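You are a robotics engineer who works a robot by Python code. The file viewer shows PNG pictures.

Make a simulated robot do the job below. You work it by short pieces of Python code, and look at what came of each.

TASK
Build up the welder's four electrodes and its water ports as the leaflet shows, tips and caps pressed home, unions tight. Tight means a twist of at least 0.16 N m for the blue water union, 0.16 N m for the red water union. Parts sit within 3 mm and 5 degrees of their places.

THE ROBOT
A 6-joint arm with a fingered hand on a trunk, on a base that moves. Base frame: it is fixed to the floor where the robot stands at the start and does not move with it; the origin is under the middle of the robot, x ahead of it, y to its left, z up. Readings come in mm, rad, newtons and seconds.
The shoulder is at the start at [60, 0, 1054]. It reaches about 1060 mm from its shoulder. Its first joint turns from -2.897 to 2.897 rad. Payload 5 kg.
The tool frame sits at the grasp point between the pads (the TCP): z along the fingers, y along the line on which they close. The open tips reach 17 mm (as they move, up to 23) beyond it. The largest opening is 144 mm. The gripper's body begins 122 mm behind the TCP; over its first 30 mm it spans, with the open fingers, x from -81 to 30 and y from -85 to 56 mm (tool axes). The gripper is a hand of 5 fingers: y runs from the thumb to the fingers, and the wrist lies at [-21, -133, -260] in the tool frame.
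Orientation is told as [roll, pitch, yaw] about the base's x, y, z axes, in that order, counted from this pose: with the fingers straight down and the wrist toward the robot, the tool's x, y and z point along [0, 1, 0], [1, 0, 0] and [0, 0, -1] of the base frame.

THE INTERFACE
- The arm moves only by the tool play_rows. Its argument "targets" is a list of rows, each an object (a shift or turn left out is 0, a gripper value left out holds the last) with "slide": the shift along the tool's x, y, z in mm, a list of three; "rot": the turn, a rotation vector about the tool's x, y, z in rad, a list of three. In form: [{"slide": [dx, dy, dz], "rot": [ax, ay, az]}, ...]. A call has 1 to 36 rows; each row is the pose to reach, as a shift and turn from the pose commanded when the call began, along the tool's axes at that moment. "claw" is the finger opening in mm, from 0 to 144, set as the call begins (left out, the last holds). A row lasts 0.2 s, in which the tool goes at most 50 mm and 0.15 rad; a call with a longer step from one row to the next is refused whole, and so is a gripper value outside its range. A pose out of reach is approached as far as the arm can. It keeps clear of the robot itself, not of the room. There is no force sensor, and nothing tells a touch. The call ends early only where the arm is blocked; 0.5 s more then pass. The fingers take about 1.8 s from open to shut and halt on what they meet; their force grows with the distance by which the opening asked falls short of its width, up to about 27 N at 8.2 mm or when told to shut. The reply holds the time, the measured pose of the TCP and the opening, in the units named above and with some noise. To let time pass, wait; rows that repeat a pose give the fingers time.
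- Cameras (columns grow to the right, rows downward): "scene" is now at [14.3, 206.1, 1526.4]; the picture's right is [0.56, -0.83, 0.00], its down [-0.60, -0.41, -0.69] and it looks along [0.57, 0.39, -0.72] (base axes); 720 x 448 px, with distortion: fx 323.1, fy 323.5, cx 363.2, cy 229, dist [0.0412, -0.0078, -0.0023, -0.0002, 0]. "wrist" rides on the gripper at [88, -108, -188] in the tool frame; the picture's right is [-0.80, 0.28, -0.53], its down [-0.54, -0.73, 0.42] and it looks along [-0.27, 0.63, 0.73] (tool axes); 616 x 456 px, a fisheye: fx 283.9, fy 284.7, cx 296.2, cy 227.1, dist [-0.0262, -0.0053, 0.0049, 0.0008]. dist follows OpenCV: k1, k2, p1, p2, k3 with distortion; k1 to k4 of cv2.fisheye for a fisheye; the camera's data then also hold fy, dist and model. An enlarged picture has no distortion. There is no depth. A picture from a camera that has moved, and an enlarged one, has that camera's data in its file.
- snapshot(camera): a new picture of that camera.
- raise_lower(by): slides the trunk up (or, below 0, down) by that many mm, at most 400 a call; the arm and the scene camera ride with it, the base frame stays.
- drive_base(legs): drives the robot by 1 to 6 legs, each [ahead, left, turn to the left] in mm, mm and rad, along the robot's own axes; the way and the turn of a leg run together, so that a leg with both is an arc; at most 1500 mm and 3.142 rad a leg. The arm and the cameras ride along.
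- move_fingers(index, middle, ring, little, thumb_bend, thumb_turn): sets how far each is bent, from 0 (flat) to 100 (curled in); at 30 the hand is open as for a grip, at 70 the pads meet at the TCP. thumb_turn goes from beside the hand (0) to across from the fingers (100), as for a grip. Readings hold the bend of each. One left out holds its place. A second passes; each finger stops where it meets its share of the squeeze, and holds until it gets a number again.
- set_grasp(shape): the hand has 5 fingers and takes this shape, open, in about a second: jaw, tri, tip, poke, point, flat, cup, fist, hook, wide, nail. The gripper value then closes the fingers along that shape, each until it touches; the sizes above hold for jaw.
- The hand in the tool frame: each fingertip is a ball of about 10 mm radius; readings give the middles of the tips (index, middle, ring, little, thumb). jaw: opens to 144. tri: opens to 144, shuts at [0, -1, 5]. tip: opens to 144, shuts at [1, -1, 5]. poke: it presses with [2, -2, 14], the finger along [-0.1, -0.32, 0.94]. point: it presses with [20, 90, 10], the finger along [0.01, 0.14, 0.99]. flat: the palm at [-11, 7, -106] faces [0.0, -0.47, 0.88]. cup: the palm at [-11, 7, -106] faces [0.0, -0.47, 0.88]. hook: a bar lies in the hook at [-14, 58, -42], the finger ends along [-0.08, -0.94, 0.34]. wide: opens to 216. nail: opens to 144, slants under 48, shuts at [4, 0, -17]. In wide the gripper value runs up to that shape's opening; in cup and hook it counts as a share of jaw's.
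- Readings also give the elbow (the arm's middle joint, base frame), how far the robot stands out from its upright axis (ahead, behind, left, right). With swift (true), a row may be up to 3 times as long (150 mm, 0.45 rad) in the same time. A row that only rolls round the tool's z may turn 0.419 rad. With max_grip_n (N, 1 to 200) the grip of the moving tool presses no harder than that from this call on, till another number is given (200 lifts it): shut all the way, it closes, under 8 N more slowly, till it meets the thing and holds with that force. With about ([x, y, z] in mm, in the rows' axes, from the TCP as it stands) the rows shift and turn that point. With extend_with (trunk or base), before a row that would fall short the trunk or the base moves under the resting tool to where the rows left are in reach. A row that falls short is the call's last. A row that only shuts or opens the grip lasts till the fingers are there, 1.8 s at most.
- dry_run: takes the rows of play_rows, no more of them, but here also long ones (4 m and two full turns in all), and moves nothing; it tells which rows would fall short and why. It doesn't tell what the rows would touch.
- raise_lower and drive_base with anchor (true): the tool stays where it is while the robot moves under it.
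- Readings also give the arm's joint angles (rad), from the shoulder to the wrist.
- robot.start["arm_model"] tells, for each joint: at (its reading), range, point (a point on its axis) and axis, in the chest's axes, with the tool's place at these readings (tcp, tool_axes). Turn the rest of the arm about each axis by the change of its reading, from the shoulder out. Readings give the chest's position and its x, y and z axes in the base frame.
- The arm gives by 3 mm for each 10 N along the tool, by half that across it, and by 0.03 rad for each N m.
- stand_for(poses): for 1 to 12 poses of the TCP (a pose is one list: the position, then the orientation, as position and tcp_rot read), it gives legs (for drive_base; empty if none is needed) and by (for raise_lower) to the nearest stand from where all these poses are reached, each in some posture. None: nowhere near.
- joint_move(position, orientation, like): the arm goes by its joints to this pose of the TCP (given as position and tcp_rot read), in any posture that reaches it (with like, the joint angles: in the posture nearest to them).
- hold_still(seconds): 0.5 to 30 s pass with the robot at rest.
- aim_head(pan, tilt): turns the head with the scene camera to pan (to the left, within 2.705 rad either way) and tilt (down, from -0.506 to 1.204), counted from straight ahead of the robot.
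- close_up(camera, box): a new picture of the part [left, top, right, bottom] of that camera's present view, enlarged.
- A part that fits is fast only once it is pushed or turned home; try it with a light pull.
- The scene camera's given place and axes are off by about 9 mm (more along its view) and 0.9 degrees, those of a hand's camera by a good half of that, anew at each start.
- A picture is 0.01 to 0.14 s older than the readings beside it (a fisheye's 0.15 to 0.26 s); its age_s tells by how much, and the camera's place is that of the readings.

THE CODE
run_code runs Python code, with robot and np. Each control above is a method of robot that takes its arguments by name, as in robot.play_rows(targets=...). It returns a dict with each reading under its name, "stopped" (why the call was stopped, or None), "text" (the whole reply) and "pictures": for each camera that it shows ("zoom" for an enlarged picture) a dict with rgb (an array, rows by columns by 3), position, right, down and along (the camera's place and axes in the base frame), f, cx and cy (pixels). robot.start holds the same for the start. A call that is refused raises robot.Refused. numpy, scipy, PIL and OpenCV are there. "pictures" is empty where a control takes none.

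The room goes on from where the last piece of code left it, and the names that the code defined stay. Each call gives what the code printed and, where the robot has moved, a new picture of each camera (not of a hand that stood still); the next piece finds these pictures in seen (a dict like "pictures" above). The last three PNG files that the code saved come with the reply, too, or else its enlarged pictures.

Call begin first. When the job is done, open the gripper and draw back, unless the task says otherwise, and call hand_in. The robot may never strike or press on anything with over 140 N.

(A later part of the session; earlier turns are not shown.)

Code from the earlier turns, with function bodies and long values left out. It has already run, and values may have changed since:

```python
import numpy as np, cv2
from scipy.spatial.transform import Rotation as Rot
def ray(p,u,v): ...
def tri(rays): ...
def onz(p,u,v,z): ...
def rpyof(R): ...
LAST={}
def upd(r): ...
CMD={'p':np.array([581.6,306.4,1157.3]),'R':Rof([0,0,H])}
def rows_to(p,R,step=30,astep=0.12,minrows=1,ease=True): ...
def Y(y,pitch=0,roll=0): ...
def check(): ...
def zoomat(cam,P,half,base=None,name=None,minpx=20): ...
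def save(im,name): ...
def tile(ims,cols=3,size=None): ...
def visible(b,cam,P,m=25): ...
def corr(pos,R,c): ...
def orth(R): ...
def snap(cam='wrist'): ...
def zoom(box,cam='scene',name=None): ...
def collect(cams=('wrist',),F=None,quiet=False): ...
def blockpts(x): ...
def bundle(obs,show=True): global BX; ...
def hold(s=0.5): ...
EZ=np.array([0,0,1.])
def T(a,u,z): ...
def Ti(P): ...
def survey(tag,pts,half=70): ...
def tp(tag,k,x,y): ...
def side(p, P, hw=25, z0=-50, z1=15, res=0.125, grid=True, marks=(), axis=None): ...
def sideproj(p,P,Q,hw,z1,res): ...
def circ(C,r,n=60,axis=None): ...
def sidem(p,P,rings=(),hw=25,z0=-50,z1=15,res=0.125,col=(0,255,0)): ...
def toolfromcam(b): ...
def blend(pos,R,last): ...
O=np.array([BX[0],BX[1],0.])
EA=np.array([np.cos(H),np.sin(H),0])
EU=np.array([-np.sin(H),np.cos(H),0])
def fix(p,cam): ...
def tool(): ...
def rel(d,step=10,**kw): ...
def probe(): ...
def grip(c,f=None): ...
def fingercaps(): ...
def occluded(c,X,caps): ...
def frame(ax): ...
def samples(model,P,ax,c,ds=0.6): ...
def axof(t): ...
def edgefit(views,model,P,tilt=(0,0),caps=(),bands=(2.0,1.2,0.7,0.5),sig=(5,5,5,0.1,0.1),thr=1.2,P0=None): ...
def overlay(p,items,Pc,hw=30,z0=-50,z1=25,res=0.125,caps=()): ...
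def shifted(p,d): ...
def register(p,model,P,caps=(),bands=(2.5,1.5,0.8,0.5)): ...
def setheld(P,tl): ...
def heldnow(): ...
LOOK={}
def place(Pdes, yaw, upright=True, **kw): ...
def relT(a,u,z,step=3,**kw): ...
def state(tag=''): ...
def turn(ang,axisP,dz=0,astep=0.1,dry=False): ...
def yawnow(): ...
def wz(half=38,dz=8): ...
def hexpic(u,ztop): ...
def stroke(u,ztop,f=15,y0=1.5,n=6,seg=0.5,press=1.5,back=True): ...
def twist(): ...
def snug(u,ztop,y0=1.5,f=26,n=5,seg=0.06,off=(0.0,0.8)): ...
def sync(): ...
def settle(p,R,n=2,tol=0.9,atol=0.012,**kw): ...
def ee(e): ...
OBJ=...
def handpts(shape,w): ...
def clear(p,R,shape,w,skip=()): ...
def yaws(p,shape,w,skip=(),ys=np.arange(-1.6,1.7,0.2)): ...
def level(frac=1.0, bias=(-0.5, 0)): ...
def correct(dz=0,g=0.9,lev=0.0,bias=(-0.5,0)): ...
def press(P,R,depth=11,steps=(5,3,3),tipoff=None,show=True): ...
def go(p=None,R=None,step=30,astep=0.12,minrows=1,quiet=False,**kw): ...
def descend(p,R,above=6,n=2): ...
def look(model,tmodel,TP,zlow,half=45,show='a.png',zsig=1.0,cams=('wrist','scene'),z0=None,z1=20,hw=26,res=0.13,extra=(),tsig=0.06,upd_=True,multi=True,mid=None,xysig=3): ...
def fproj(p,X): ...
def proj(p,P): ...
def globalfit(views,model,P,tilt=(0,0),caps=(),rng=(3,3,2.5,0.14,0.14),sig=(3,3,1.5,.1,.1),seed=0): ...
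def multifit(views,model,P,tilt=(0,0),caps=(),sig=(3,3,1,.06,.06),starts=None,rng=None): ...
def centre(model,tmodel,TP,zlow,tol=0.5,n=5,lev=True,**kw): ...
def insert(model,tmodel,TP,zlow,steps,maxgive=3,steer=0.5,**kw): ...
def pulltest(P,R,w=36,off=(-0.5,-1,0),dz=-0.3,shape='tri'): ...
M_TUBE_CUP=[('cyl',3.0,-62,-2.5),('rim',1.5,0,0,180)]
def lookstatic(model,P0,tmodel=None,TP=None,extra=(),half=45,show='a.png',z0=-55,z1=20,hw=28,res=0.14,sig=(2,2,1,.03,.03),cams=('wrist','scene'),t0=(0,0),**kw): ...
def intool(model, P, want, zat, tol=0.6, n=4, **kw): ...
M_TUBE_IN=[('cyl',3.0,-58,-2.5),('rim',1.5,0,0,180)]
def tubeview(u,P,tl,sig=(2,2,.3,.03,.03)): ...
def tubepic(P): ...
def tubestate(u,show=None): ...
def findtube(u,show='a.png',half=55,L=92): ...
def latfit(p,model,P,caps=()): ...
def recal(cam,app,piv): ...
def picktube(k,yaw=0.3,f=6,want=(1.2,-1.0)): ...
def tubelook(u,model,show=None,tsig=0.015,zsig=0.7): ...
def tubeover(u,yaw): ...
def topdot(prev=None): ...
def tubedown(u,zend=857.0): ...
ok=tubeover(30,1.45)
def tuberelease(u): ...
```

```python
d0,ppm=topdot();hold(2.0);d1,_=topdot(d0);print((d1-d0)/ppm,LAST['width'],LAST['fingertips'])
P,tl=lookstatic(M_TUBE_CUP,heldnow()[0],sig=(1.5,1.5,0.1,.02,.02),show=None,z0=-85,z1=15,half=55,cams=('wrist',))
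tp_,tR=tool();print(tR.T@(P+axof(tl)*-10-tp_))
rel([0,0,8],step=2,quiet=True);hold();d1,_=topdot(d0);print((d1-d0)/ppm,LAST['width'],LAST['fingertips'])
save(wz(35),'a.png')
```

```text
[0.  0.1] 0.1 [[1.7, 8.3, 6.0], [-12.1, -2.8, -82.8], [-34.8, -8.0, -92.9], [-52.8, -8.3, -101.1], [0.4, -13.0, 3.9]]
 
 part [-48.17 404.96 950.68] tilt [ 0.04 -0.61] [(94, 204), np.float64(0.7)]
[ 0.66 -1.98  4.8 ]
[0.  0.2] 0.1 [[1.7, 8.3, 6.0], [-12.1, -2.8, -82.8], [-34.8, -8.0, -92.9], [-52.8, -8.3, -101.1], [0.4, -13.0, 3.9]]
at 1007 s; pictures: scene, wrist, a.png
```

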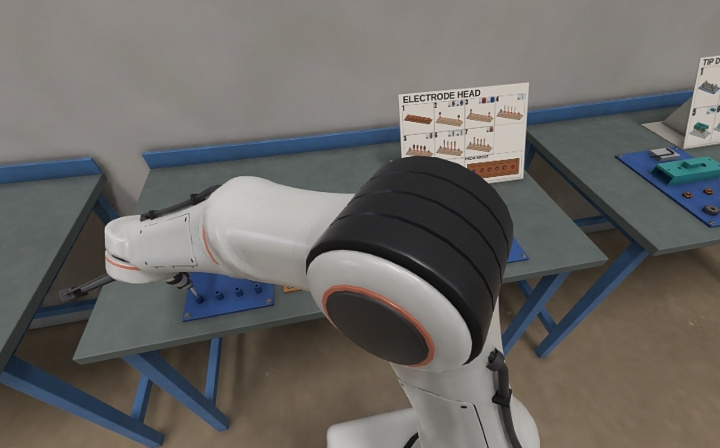

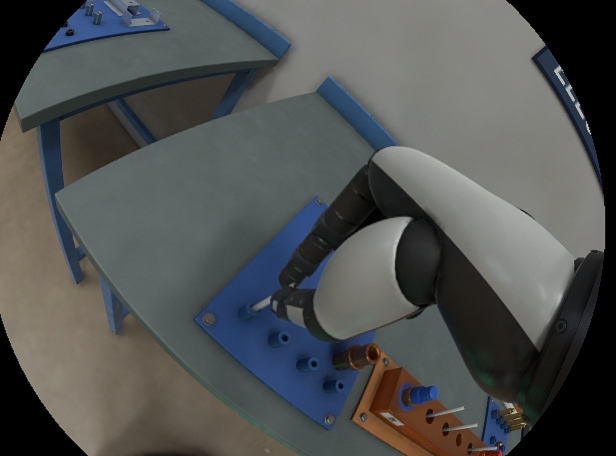

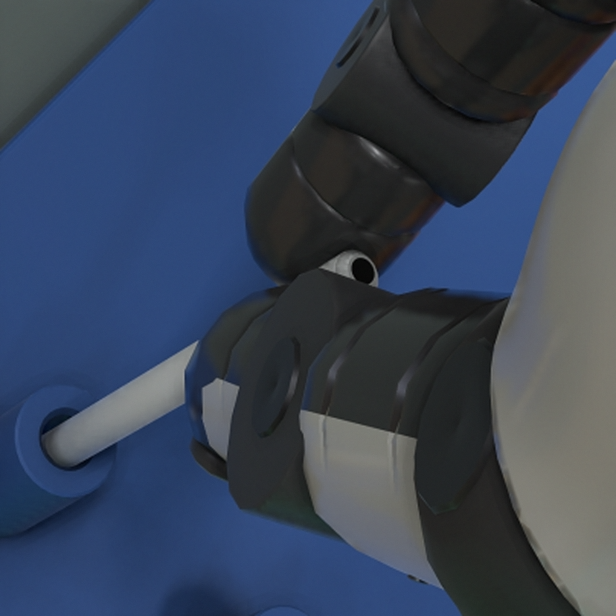

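```python
del OBJ['w4']
rel([0,0,32],step=6,quiet=True);hold();d1,_=topdot(d0);print((d1-d0)/ppm)
ok=tubeover(-30,1.4);print(ok)
if ok: print(tubedown(-30,856.5))
```

```text
[ 0.29 -0.29]
 settled 0 [ -0.22 -30.39 983.88] err [1.1  0.59 1.05] [-0.6   3.83  6.69] w 0.0
 wrist reg [-1.24 -0.63] [(59, 66)] scene reg [0.15 0.15] [(50, 66)]
 part [ -4.29 -31.74 988.62] tilt [-4.5  5.7] [(40, 290), (22, 290), np.float64(0.01)]  low end - target [  2.88 -10.82   7.35] moved in hand [-3.07 -1.4  -0.33]
 foot [0.72 2.49] z 890.4 tilt [-0.41 -1.3 ] shift [ 0.61  0.9  -0.04] w 0.0 give 1.1 23, 290), (18, 290), (-0.01)
 foot [1.27 2.32] z 869.8 tilt [-0.65 -0.86] shift [0.01 0.94 0.02] w 0.0 give 1.9 29, 230), (20, 230), (-0.02)
 foot [1.18 3.12] z 868.4 tilt [-0.77 -1.7 ] shift [-0.79 -0.12 -0.27] w 0.0 give 1.4 34, 230), (21, 230), (-0.01)
 foot [0.34 1.58] z 868.3 tilt [-0.36 -1.26] shift [ 1.35 -0.18  0.03] w 0.0 give 1.1 23, 230), (16, 230), (-0.03)
 foot [-0.27  3.4 ] z 868.5 tilt [ 0.21 -2.19] shift [ 0.1  -0.2  -0.59] w 0.0 give 1.8 37, 230), (20, 230), (-0.03)
 foot [1.15 3.43] z 868.1 tilt [-0.41 -2.25] shift [ 0.5   0.97 -0.34] w 0.0 give 1.6 31, 230), (15, 230), (-0.04)
 foot [1.36 2.65] z 867.9 tilt [-0.42 -1.04] shift [-0.35  0.65  0.22] w 0.0 give 1.0 29, 230), (21, 230), (-0.04)
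 foot [2.73 2.33] z 867.7 tilt [-1.07 -0.79] shift [0.84 1.87 0.01] w 0.0 give 0.4 31, 230), (9, 230), (-0.04)
False
at 1028 s; pictures: scene, wrist, a.png
```

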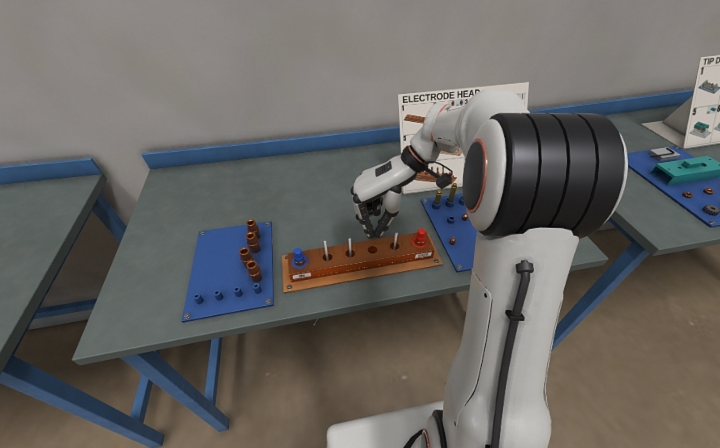

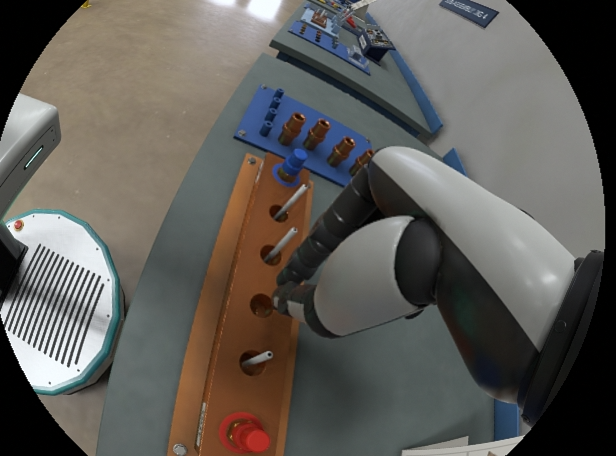

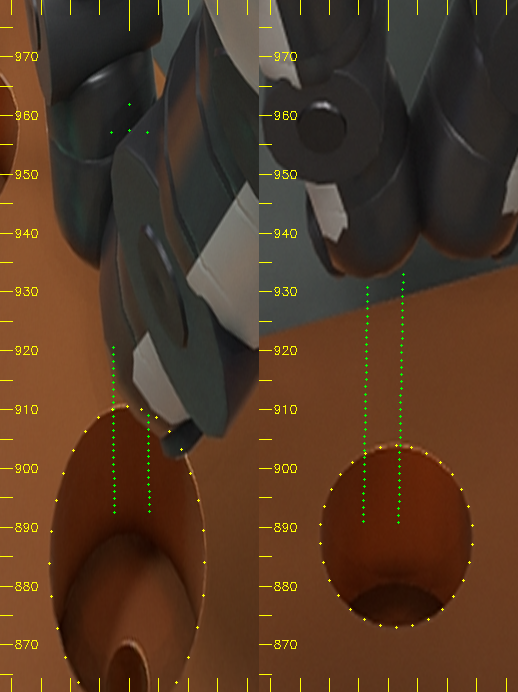

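```python
sync();rel([0,0,100],step=20,quiet=True);hold()
z=zoom([276,297,356,347],'scene','a.png')
z2=zoom([150,200,450,390],'scene','b.png')
print(Ti(onz(snap('scene'),316,322,3)))
```

```text
[310.19 181.19   3.  ]
at 1030 s; pictures: scene, wrist, a.png, b.png
```

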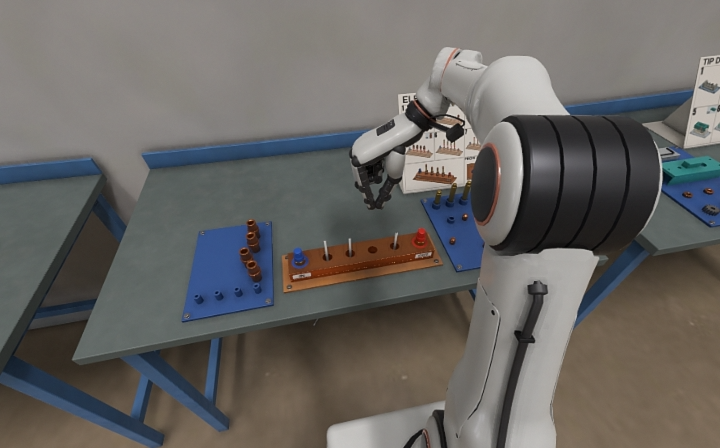

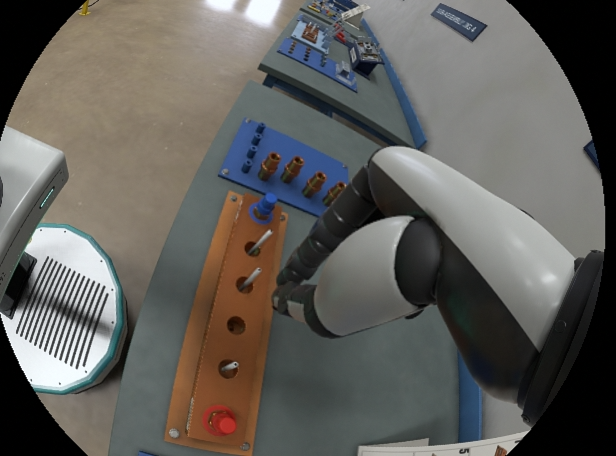

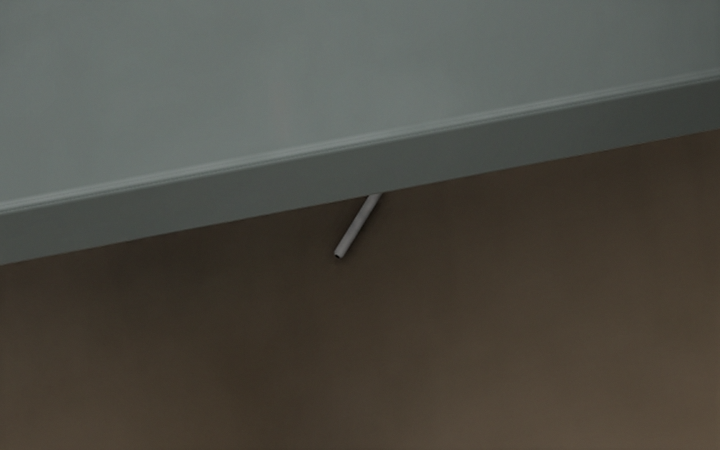

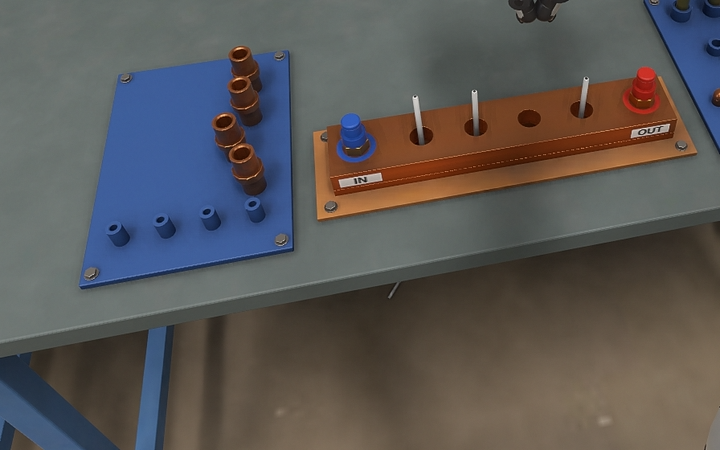

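```python
def HA(yaw,pitch=0.0):
    # hand level, index side up; tool z points along heading+yaw
    z=np.cos(yaw)*EA+np.sin(yaw)*EU;x=EZ.copy();y=np.cross(z,x);R=np.array([x,y,z]).T
    return Rot.from_rotvec(-y*pitch).as_matrix()@R
print(LAST['robot x, y, heading'],Ti([57.7,312,0]))
for y in (0,0.3,0.6):
    R=HA(y);p=T(0,-30,945)+R@[0,0,10]
    print(y,robot.stand_for(poses=[list(map(float,np.r_[p,rpyof(R)]))])['text'])
    print(robot.dry_run(targets=rows_to(p,R,step=60,astep=0.25))['text'])
go(T(-60,-30,1120),Y(0),quiet=True)
HOME=list(LAST['robot x, y, heading'])
def resync():
    hold();tp_,tR=tool();CMD['p']=tp_.copy();CMD['R']=tR.copy()
r=upd(robot.drive_base(legs=[[-750,0,0]]));print(r['text']);resync()
upd(robot.aim_head(pan=0.0,tilt=0.7))
```

```text
[57.7, 312.0, 0.194] [-557.22  -41.64    0.  ]
0 legs: []
by: 0.0
would fall short: row 8, 9, 10, 11, 12 (row 8: joint 3 at its end (1 is at the shoulder); short by 10.0 mm and 0.279 rad; another posture of the arm reaches the last pose; with extend_with the robot looks for a place from which the rows are in reach)
fingertips at the last pose, as now bent (base frame): [[617.0, 436.0, 948.0], [528.0, 427.0, 933.0], [518.0, 428.0, 909.0], [511.0, 428.0, 893.0], [612.0, 451.0, 945.0]]
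0.3 legs: []
by: 100.0
would fall short: row 9, 10, 11, 12 (row 9: joint 3 at its end (1 is at the shoulder); short by 9.0 mm and 0.244 rad; the last pose is in reach with the trunk moved by 100.0 mm; with extend_with the robot looks for a place from which the rows are in reach)
fingertips at the last pose, as now bent (base frame): [[617.0, 441.0, 949.0], [535.0, 406.0, 933.0], [524.0, 404.0, 909.0], [518.0, 402.0, 893.0], [608.0, 454.0, 945.0]]
0.6 legs: []
by: 100.0
would fall short: row 9, 10, 11 (row 9: joint 3 at its end (1 is at the shoulder); short by 3.0 mm and 0.052 rad; the last pose is in reach with the trunk moved by 100.0 mm; with extend_with the robot looks for a place from which the rows are in reach)
fingertips at the last pose, as now bent (base frame): [[616.0, 446.0, 948.0], [548.0, 388.0, 933.0], [538.0, 383.0, 909.0], [532.0, 379.0, 893.0], [603.0, 455.0, 945.0]]
t: 1037.7
position: [-177.8, 286.9, 1119.8]
tcp_rot: [-0.001, -0.002, 0.213]
width: 0.0
shape: tip
bend: [69.0, 100.0, 100.0, 100.0, 70.0, 100.0]
fingertips: [[3.6, 5.8, 5.5], [-12.1, -2.8, -82.8], [-36.0, -7.1, -92.9], [-51.8, -7.9, -99.6], [-0.2, -9.5, 4.1]]
joint angles: [0.01, -0.421, 0.0, 2.117, -0.229, 0.93, -0.276]
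elbow: [-709.1, 162.4, 1392.8]
trunk travel left (down, up): [-464.0, 126.0]
robot x, y, heading: [-660.1, 168.9, 0.208]
stands out: [558.0, 319.0, 319.0, 319.0]
chest position: [-660.5, 169.5, 1054.2]
chest axes: [[0.9795, 0.2012, -0.0004], [-0.2012, 0.9795, -0.0004], [0.0004, 0.0005, 1.0]]
head pan, tilt: [-0.204, 0.796]
at 1039 s; pictures: scene, wrist
```

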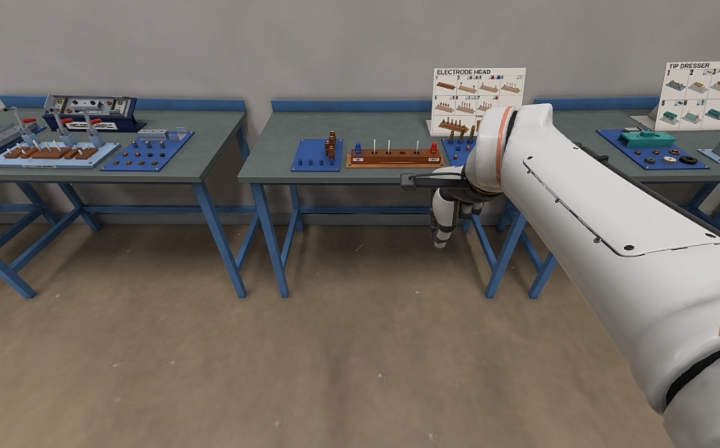

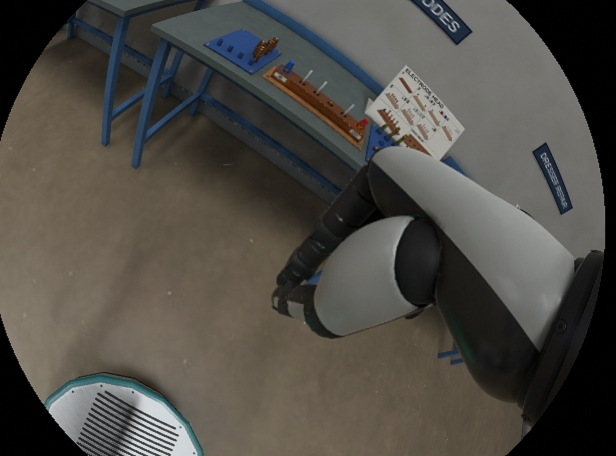

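```python
zf0=zoom([335,232,383,262],'scene','a.png')
r=upd(robot.raise_lower(by=-400));r=upd(robot.raise_lower(by=-60));resync();print(r['text'])
upd(robot.aim_head(pan=0.05,tilt=0.45))
b=snap('scene');P=onz(zf0,360,225,3);print(Ti(P))
zf1=zoomat('scene',P,100,b,'b.png')
zoom([200,90,520,290],'scene','c.png');
```

```text
t: 1046.1
position: [-177.8, 288.0, 660.8]
tcp_rot: [-0.001, -0.004, 0.213]
width: 0.0
shape: tip
bend: [69.0, 100.0, 100.0, 100.0, 70.0, 100.0]
fingertips: [[3.6, 5.8, 5.5], [-12.1, -2.8, -82.8], [-36.0, -7.1, -92.9], [-51.8, -7.9, -99.6], [-0.2, -9.5, 4.1]]
joint angles: [0.01, -0.421, 0.0, 2.115, -0.23, 0.93, -0.274]
elbow: [-705.4, 163.2, 935.6]
trunk travel left (down, up): [-4.0, 586.0]
robot x, y, heading: [-660.0, 168.9, 0.208]
stands out: [558.0, 319.0, 319.0, 319.0]
chest position: [-660.4, 168.9, 595.2]
chest axes: [[0.9796, 0.2012, -0.0002], [-0.2012, 0.9796, -0.0004], [0.0001, 0.0004, 1.0]]
head pan, tilt: [-0.002, 0.702]
[338.   167.67   3.  ]
at 1048 s; pictures: scene, wrist, a.png, b.png, c.png
```

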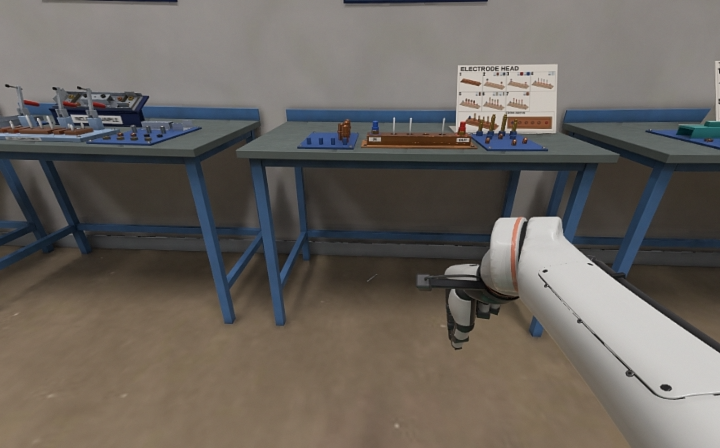

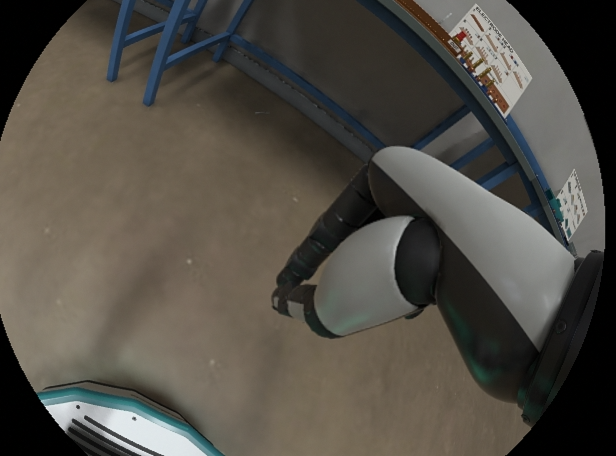

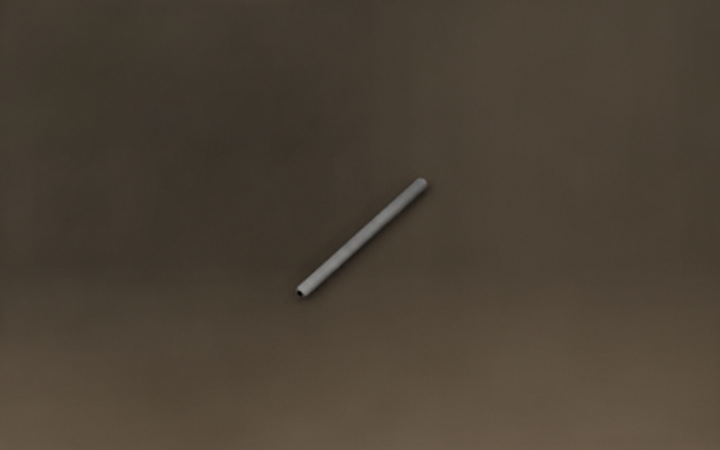

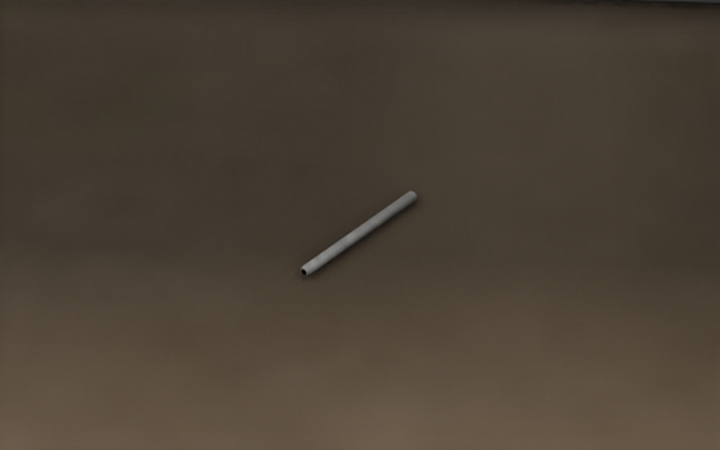

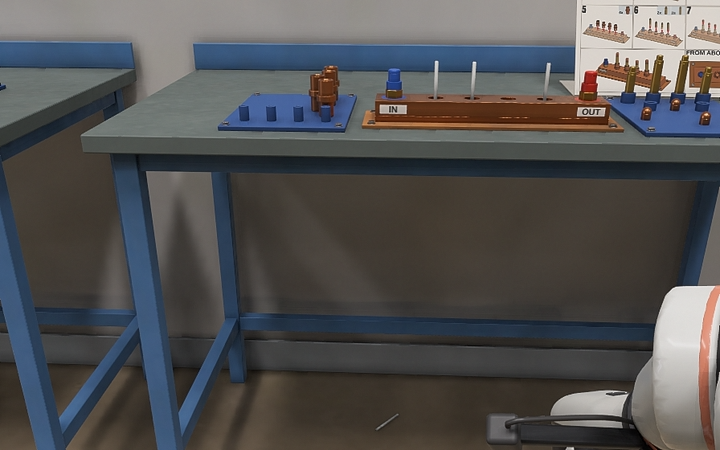

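```python
print('ends',Ti(onz(zf0,299,293,3)),Ti(onz(zf0,424,182,3)),Ti(onz(zf1,304,272,3)),Ti(onz(zf1,413,195,3)))
b=snap('scene')
print('leg front',Ti(onz(b,280,325,0)),'leg rear',Ti(onz(b,307,260,0)))
def ona(p,u,v,a):
    o,d=ray(p,u,v);t=(a-(o-O)@EA)/(d@EA);return Ti(o+t*d)
print('apron low',ona(b,400,169,-100),'edge',ona(b,400,160,-125),'rail',ona(b,400,237,520),'cam',Ti(b['position']),'robot',Ti(LAST['robot x, y, heading'][:2]+[0]))
rb=Ti(LAST['robot x, y, heading'][:2]+[0])
R=Y(1.0);p=T(rb[0]+720,rb[1]+130,90)
print(robot.dry_run(targets=rows_to(p,R,step=40,astep=0.2))['text'])
```

```text
ends [293.8  194.63   3.  ] [366.67 138.42   3.  ] [293.68 195.4    3.  ] [366.84 140.23   3.  ]
leg front [-82.83 600.43   0.  ] leg rear [509.12 595.59   0.  ]
apron low [-100.     63.71  784.39] edge [-125.     66.94  823.58] rail [520.     3.64 180.42] cam [-1257.2    134.04  1113.09] robot [-1289.01   -33.76     0.  ]
every row is in reach
fingertips at the last pose, as now bent (base frame): [[17.0, 452.0, 84.0], [28.0, 438.0, 173.0], [49.0, 426.0, 183.0], [64.0, 419.0, 190.0], [14.0, 436.0, 86.0]]
at 1048 s; pictures: scene, wrist
```

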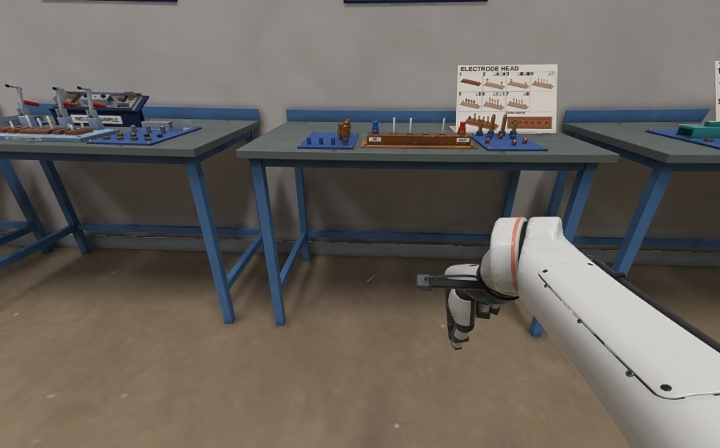

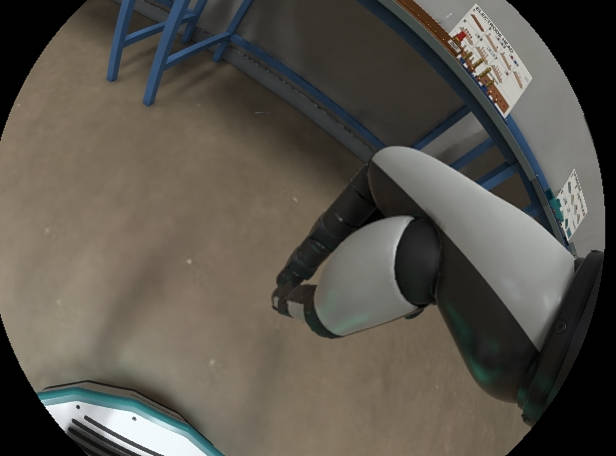

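```python
upd(robot.set_grasp(shape='nail'))
R=Y(0.92);p=T(rb[0]+740,rb[1]+130,100)
go(p,R,step=35,quiet=True,claw=30);resync();print(LAST['text'])
for d in (740,780,820):
    print(d,robot.dry_run(targets=rows_to(T(rb[0]+d,rb[1]+130,-5),R,step=40))['text'].split('\n')[0])
upd(robot.aim_head(pan=-0.1,tilt=1.0))
```

```text
t: 1054.0
position: [41.1, 449.4, 101.9]
tcp_rot: [-0.002, 0.002, 1.129]
width: 30.4
shape: nail
bend: [71.0, 93.0, 95.0, 96.0, 48.0, 100.0]
fingertips: [[3.4, 24.4, -16.3], [-12.2, -6.2, -66.8], [-35.1, -9.7, -77.6], [-51.5, -11.1, -86.8], [3.3, -25.4, -17.7]]
joint angles: [-0.026, 1.243, 0.0, 1.269, 1.075, 0.604, -2.126]
elbow: [-261.5, 257.6, 670.9]
trunk travel left (down, up): [-4.0, 586.0]
robot x, y, heading: [-660.0, 168.9, 0.208]
stands out: [835.0, 319.0, 319.0, 319.0]
chest position: [-659.6, 168.5, 594.4]
chest axes: [[0.9795, 0.2012, -0.0018], [-0.2012, 0.9796, -0.0006], [0.0016, 0.0009, 1.0]]
head pan, tilt: [0.049, 0.45]
740 every row is in reach
780 every row is in reach
820 would fall short: row 4 (row 4: the arm is stretched; short by 5.0 mm and 0.0 rad; no clear posture reaches the last pose from here; it does with the base 100.0 mm ahead and 0.0 to the left; it does with the tool turned by [0.175, -0.489, 0.0] rad about the base axes; with extend_with the robot looks for a place from which the rows are in reach)
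at 1055 s; pictures: scene, wrist
```

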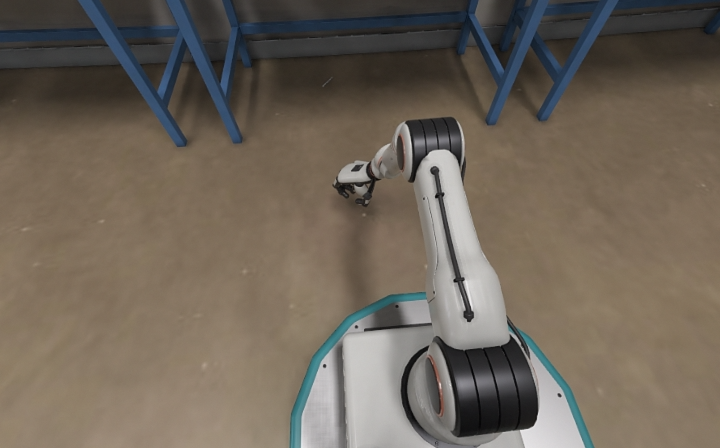

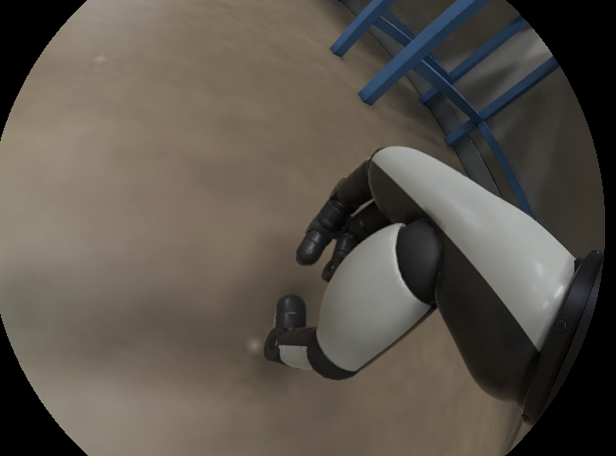

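```python
go(T(rb[0]+775,rb[1]+130,60),R,quiet=True);resync();print(LAST['elbow'])
upd(robot.aim_head(pan=-0.1,tilt=0.75))
r=upd(robot.drive_base(legs=[[560,85,0]]));resync()
print(r['stopped'],Ti(CMD['p']),Ti(LAST['robot x, y, heading'][:2]+[0]),LAST['robot x, y, heading'][2],'elbow',Ti(LAST['elbow']))
```

```text
[-253.2, 260.8, 611.4]
None [ 35.13 197.8   60.98] [-739.22   59.33    0.  ] 0.218 elbow [-323.09   65.61  611.6 ]
at 1062 s; pictures: scene, wrist
```

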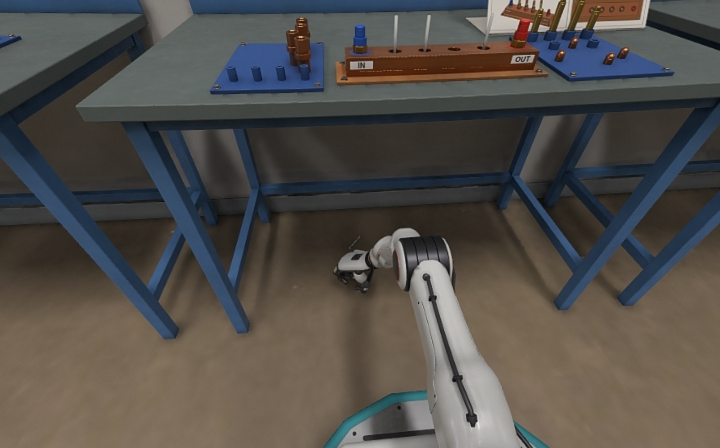

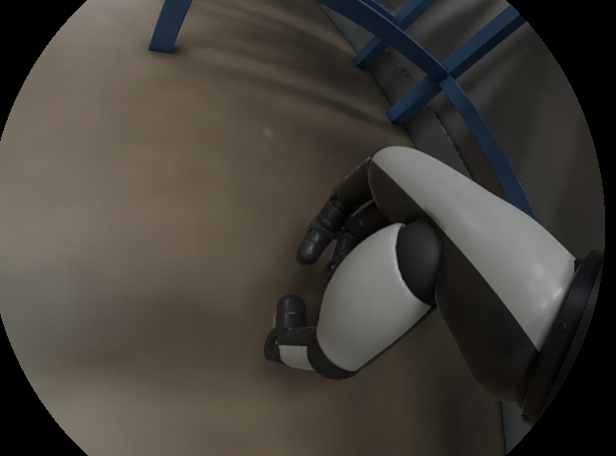

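```python
r=upd(robot.drive_base(legs=[[280,0,0]]));resync()
print(r['stopped'],Ti(CMD['p']),Ti(LAST['robot x, y, heading'][:2]+[0]),LAST['robot x, y, heading'][2],'elbow',Ti(LAST['elbow']))
upd(robot.aim_head(pan=0.0,tilt=0.95))
go(T(330,180,55),Y(0.92),quiet=True);resync();print(LAST['elbow'])
zw=zoomat('wrist',T(325,170,3),80,name='a.png');zs=zoomat('scene',T(325,170,20),90,name='b.png')
```

```text
None [310.21 201.15  61.03] [-458.44   53.75    0.  ] 0.215 elbow [-45.06  70.3  609.2 ]
[534.5, 514.9, 586.1]
at 1066 s; pictures: scene, wrist, a.png, b.png
```

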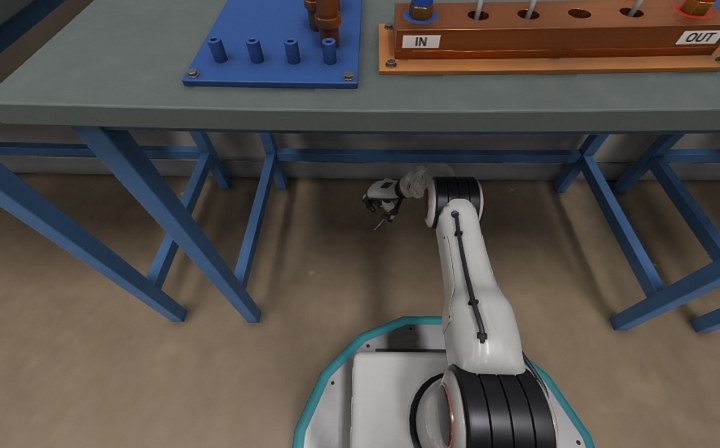

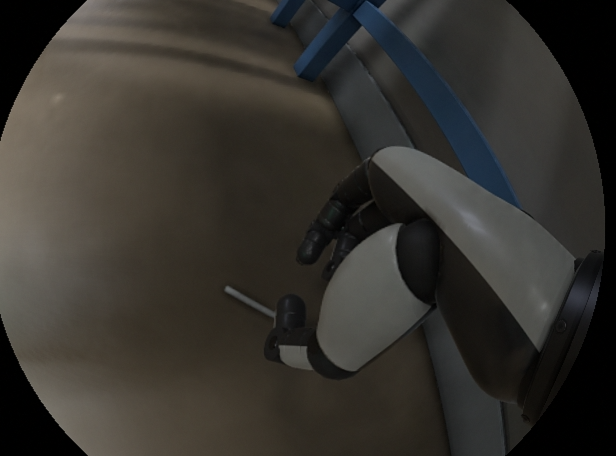

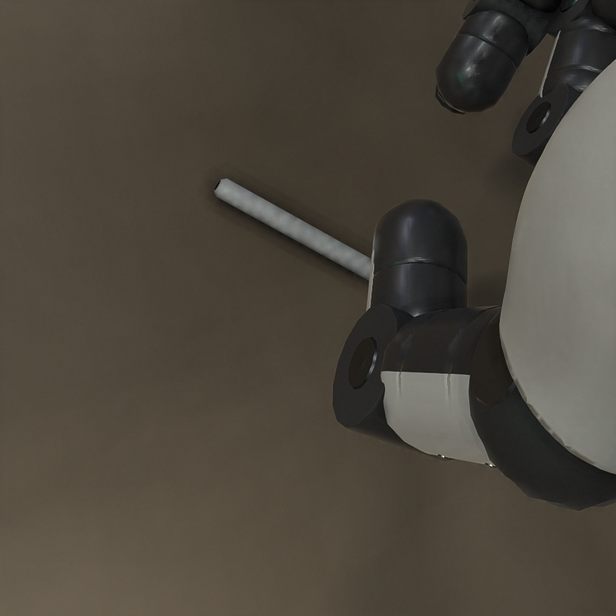

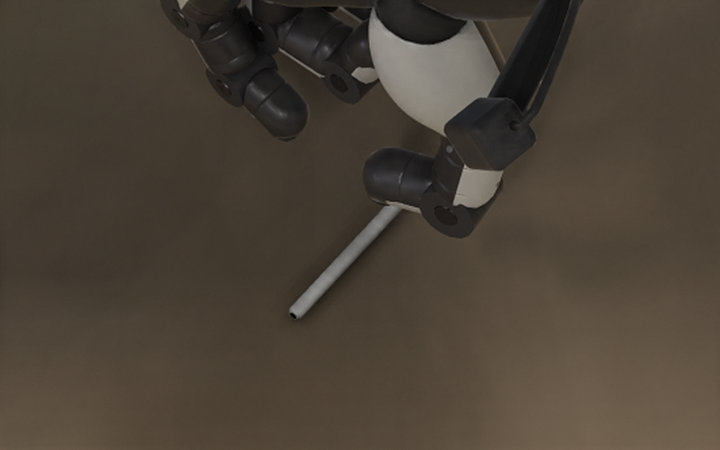

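```python
X,e=tri([ray(zw,218.5,186.5),ray(zs,293,315)]);print(Ti(X),e)
E0=onz(zw,218.5,186.5,3);E1=onz(zw,365,269,3);print(Ti(E0),Ti(E1),Ti(onz(zs,293,315,3)),Ti(onz(zs,388,215,3)))
dv=(E1-E0)/np.linalg.norm(E1-E0);psi=np.arctan2(dv@EU,dv@EA)+np.pi/2;print(psi)
R=Y(psi)
G=E0+dv*16
go(None,R,claw=18,quiet=True);hold(1.0);print(LAST['fingertips'],LAST['width'])
settle(np.r_[G[:2],22]-R@[3.5,-1,0],R,n=2,step=10)
zw=zoomat('wrist',G+[0,0,15],50,name='a.png');zs=zoomat('scene',G+[0,0,15],55,name='b.png')
```

```text
[292.9  196.42   2.39] [0.274846254254957, 0.2748462542546794]
[292.85 196.51   3.  ] [334.6  164.36   3.  ] [292.24 196.24   3.  ] [342.25 157.7    3.  ]
0.9143767476719402
[[3.8, 19.4, -14.8], [-11.6, -5.1, -66.4], [-35.4, -10.0, -78.5], [-52.5, -12.4, -88.0], [3.3, -21.1, -16.9]] 16.8
 settled 1 [309.03 185.22  22.  ] err [-0.15  0.15  0.  ] [-1.46 -0.21  2.74] w 16.8
at 1072 s; pictures: scene, wrist, a.png, b.png
```

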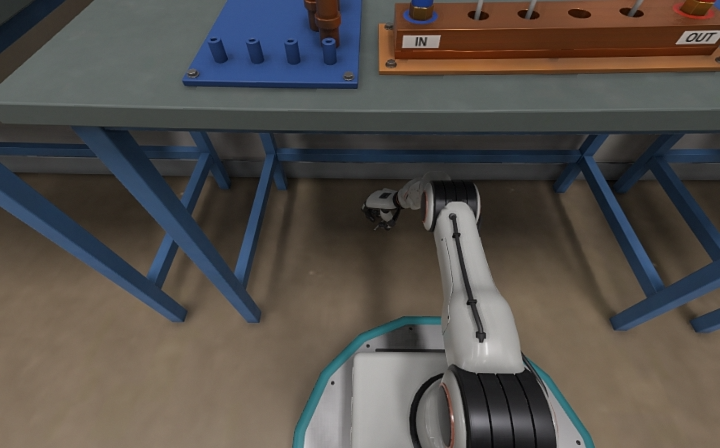

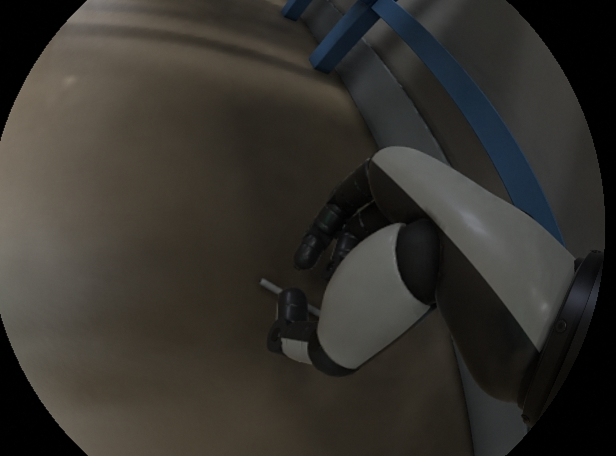

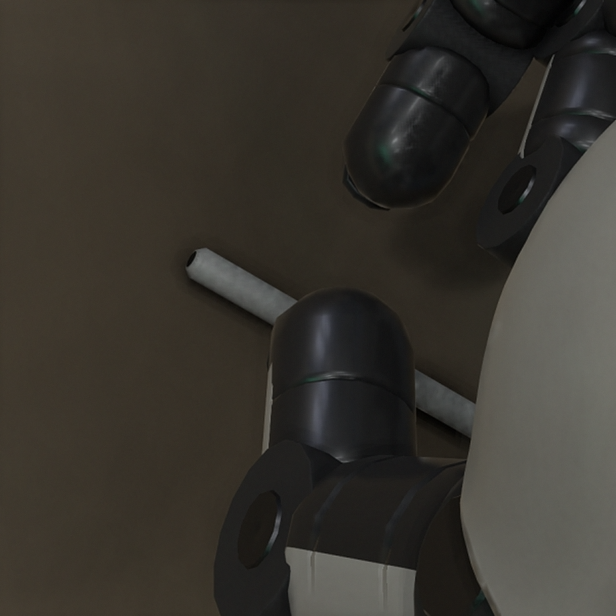

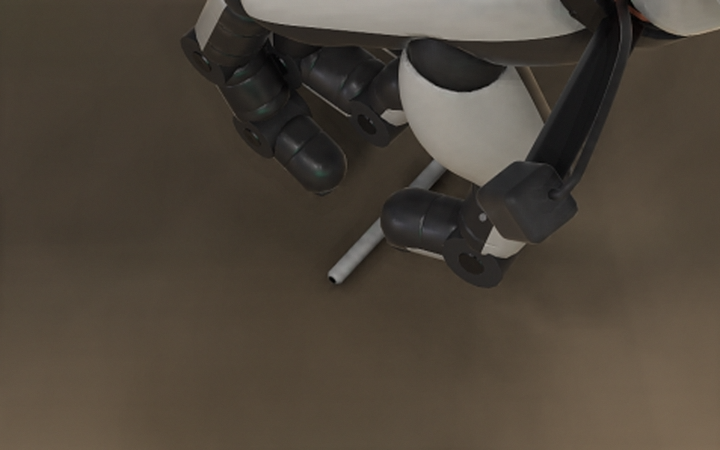

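```python
E0=onz(zw,191,260,3);E1=onz(zw,470,419,3);dv=(E1-E0)/np.linalg.norm(E1-E0);print(Ti(E0),np.arctan2(dv@EU,dv@EA)+np.pi/2)
G=E0+dv*11.5
settle(np.r_[G[:2],4]-R@[4,-1,0],R,n=2,step=6)
tp_,tR=tool();g0=tp_[2]-CMD['p'][2]
for i in range(8):
    relT(0,0,-2,step=1);hold();tp_,tR=tool();give=tp_[2]-CMD['p'][2]-g0
    print(round(CMD['p'][2],1),round(tp_[2],1),'tube in tool',tR.T@(G-tp_),[LAST['fingertips'][i] for i in (0,4)])
    if give>1.8: break
zw=zoomat('wrist',G+[0,0,5],40,name='a.png');zs=zoomat('scene',G+[0,0,10],50,name='b.png')
```

```text
[291.69 197.57   3.  ] 0.9262281929180982
 settled 2 [302.3  188.62   4.4 ] err [ 2.22  0.87 -0.4 ] [ 5.02 -1.04 -3.3 ] w 16.8
2.2 4.5 tube in tool [2.97 0.41 1.52] [[3.8, 19.4, -14.8], [3.3, -21.1, -16.9]]
at 1077 s; pictures: scene, wrist, a.png, b.png
```

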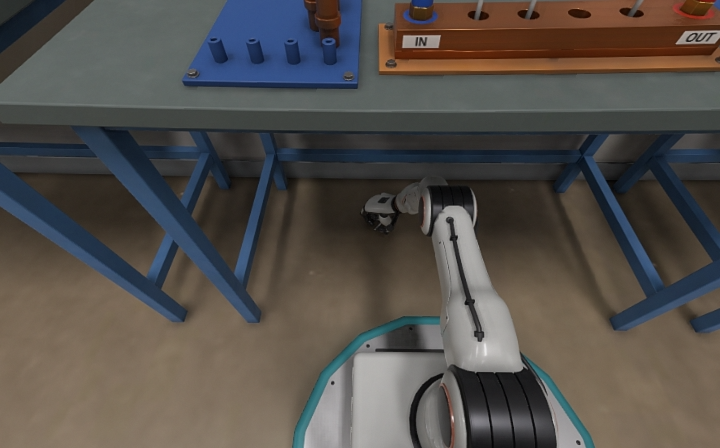

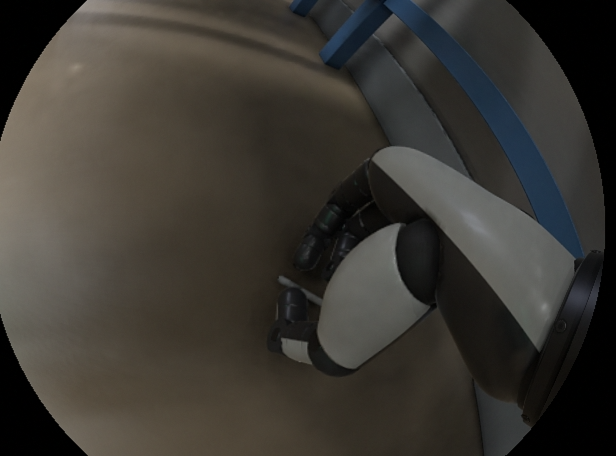

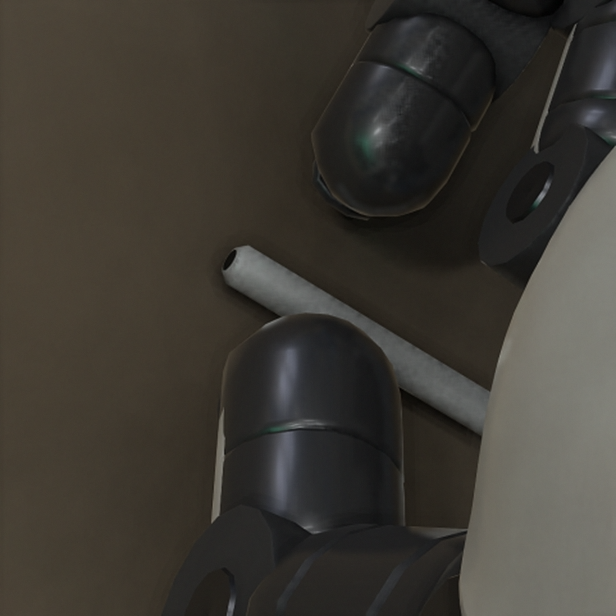

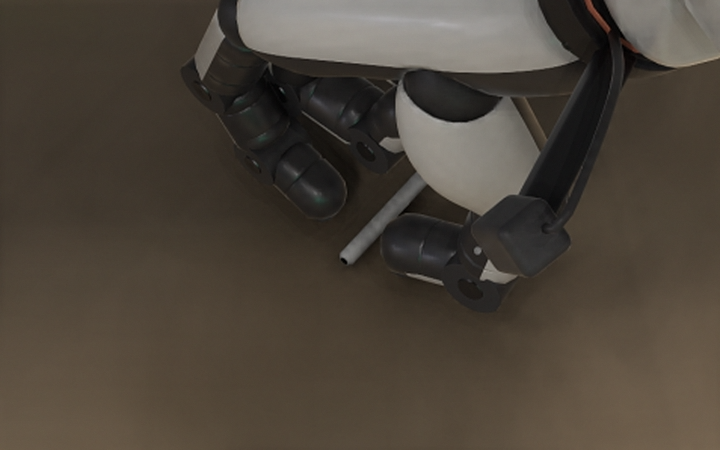

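```python
for i in range(8):
    relT(0,0,-2,step=1);hold();tp_,tR=tool();give=tp_[2]-CMD['p'][2]-g0
    print(round(CMD['p'][2],1),round(tp_[2],1),'tube in tool',tR.T@(G-tp_),[LAST['fingertips'][i] for i in (0,4)])
    if give>3.2: break
zw=zoomat('wrist',G+[0,0,5],40,name='a.png');zs=zoomat('scene',G+[0,0,10],50,name='b.png')
```

```text
0.2 -0.8 tube in tool [ 3.28 -0.46 -3.8 ] [[3.8, 19.4, -14.8], [3.3, -21.1, -16.9]]
-1.8 -2.5 tube in tool [ 2.6  -0.7  -5.48] [[3.8, 19.4, -14.8], [3.3, -21.1, -16.9]]
-3.8 -2.9 tube in tool [ 2.08 -1.44 -5.86] [[3.8, 19.4, -14.8], [3.3, -21.1, -16.9]]
-5.8 -4.4 tube in tool [ 3.41 -0.63 -7.43] [[3.9, 18.3, -15.8], [3.3, -21.1, -16.9]]
-7.8 -6.3 tube in tool [ 3.21 -0.23 -9.31] [[3.9, 18.3, -15.8], [3.3, -21.1, -16.9]]
-9.8 -5.6 tube in tool [ 3.46 -1.41 -8.61] [[4.2, 18.1, -15.9], [2.5, -20.1, -17.0]]
at 1085 s; pictures: scene, wrist, a.png, b.png
```

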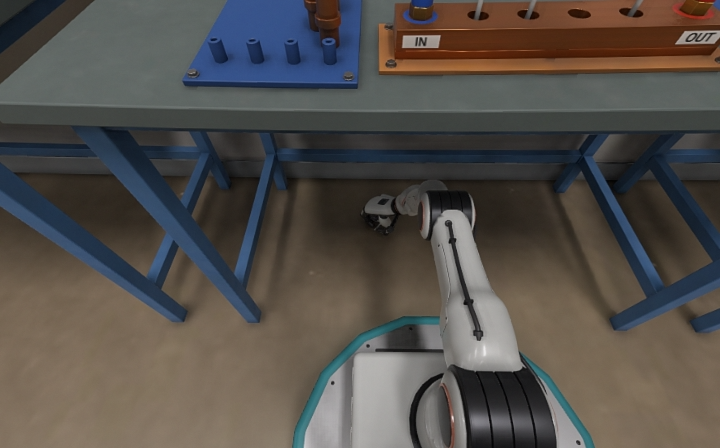

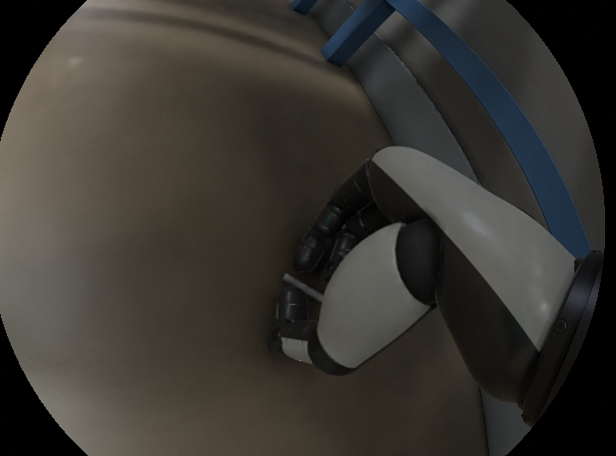

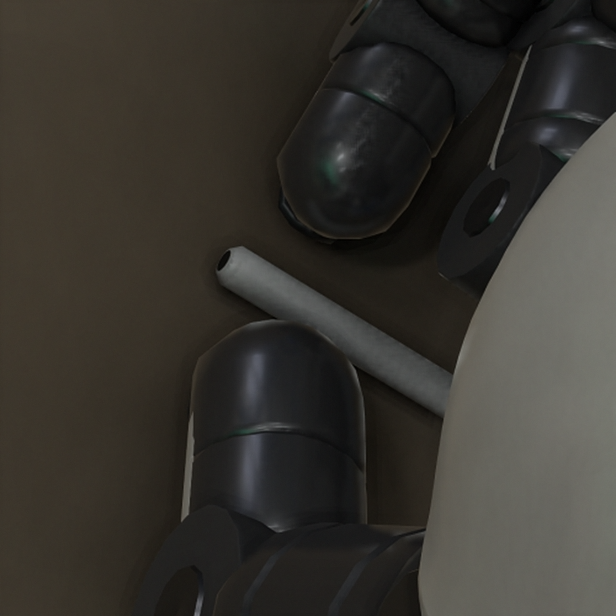

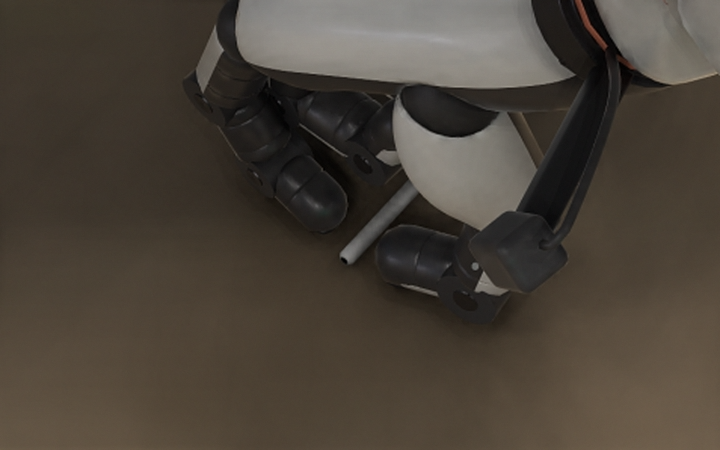

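```python
relT(0,0,2.3);hold();state()
grip(0,5)
a=zoomat('wrist',G+[0,0,5],40)['rgb'];b=zoomat('scene',G+[0,0,10],50)['rgb']
rel([0,0,16],step=8,quiet=True);hold();state()
c=zoomat('wrist',G+[0,0,18],40)['rgb'];d=zoomat('scene',G+[0,0,22],50)['rgb']
save(tile([a,c],2,500),'a.png');save(tile([b,d],2),'b.png')
```

```text
cmd [303.48 188.82  -7.5 ] tool [303.25 189.18  -6.34] rot err [-1.08  2.03  0.96] w 16.9 [[4.0, 19.3, -15.5], [-11.6, -5.1, -66.4], [2.5, -20.1, -17.0]]
 grip 0.2 [75.0, 97.0, 99.0, 100.0, 56.0, 100.0] [[5.1, 9.3, -16.5], [-12.6, -5.8, -75.9], [3.5, -11.3, -17.9]] None
 cmd [303.48 188.82   8.5 ] tool [304.15 189.64   9.3 ] rot err [-4.2   1.29  1.39] w 0.2 [[5.1, 9.3, -16.5], [-12.0, -4.3, -80.9], [3.5, -11.3, -17.9]]
at 1090 s; pictures: scene, wrist, a.png, b.png
```

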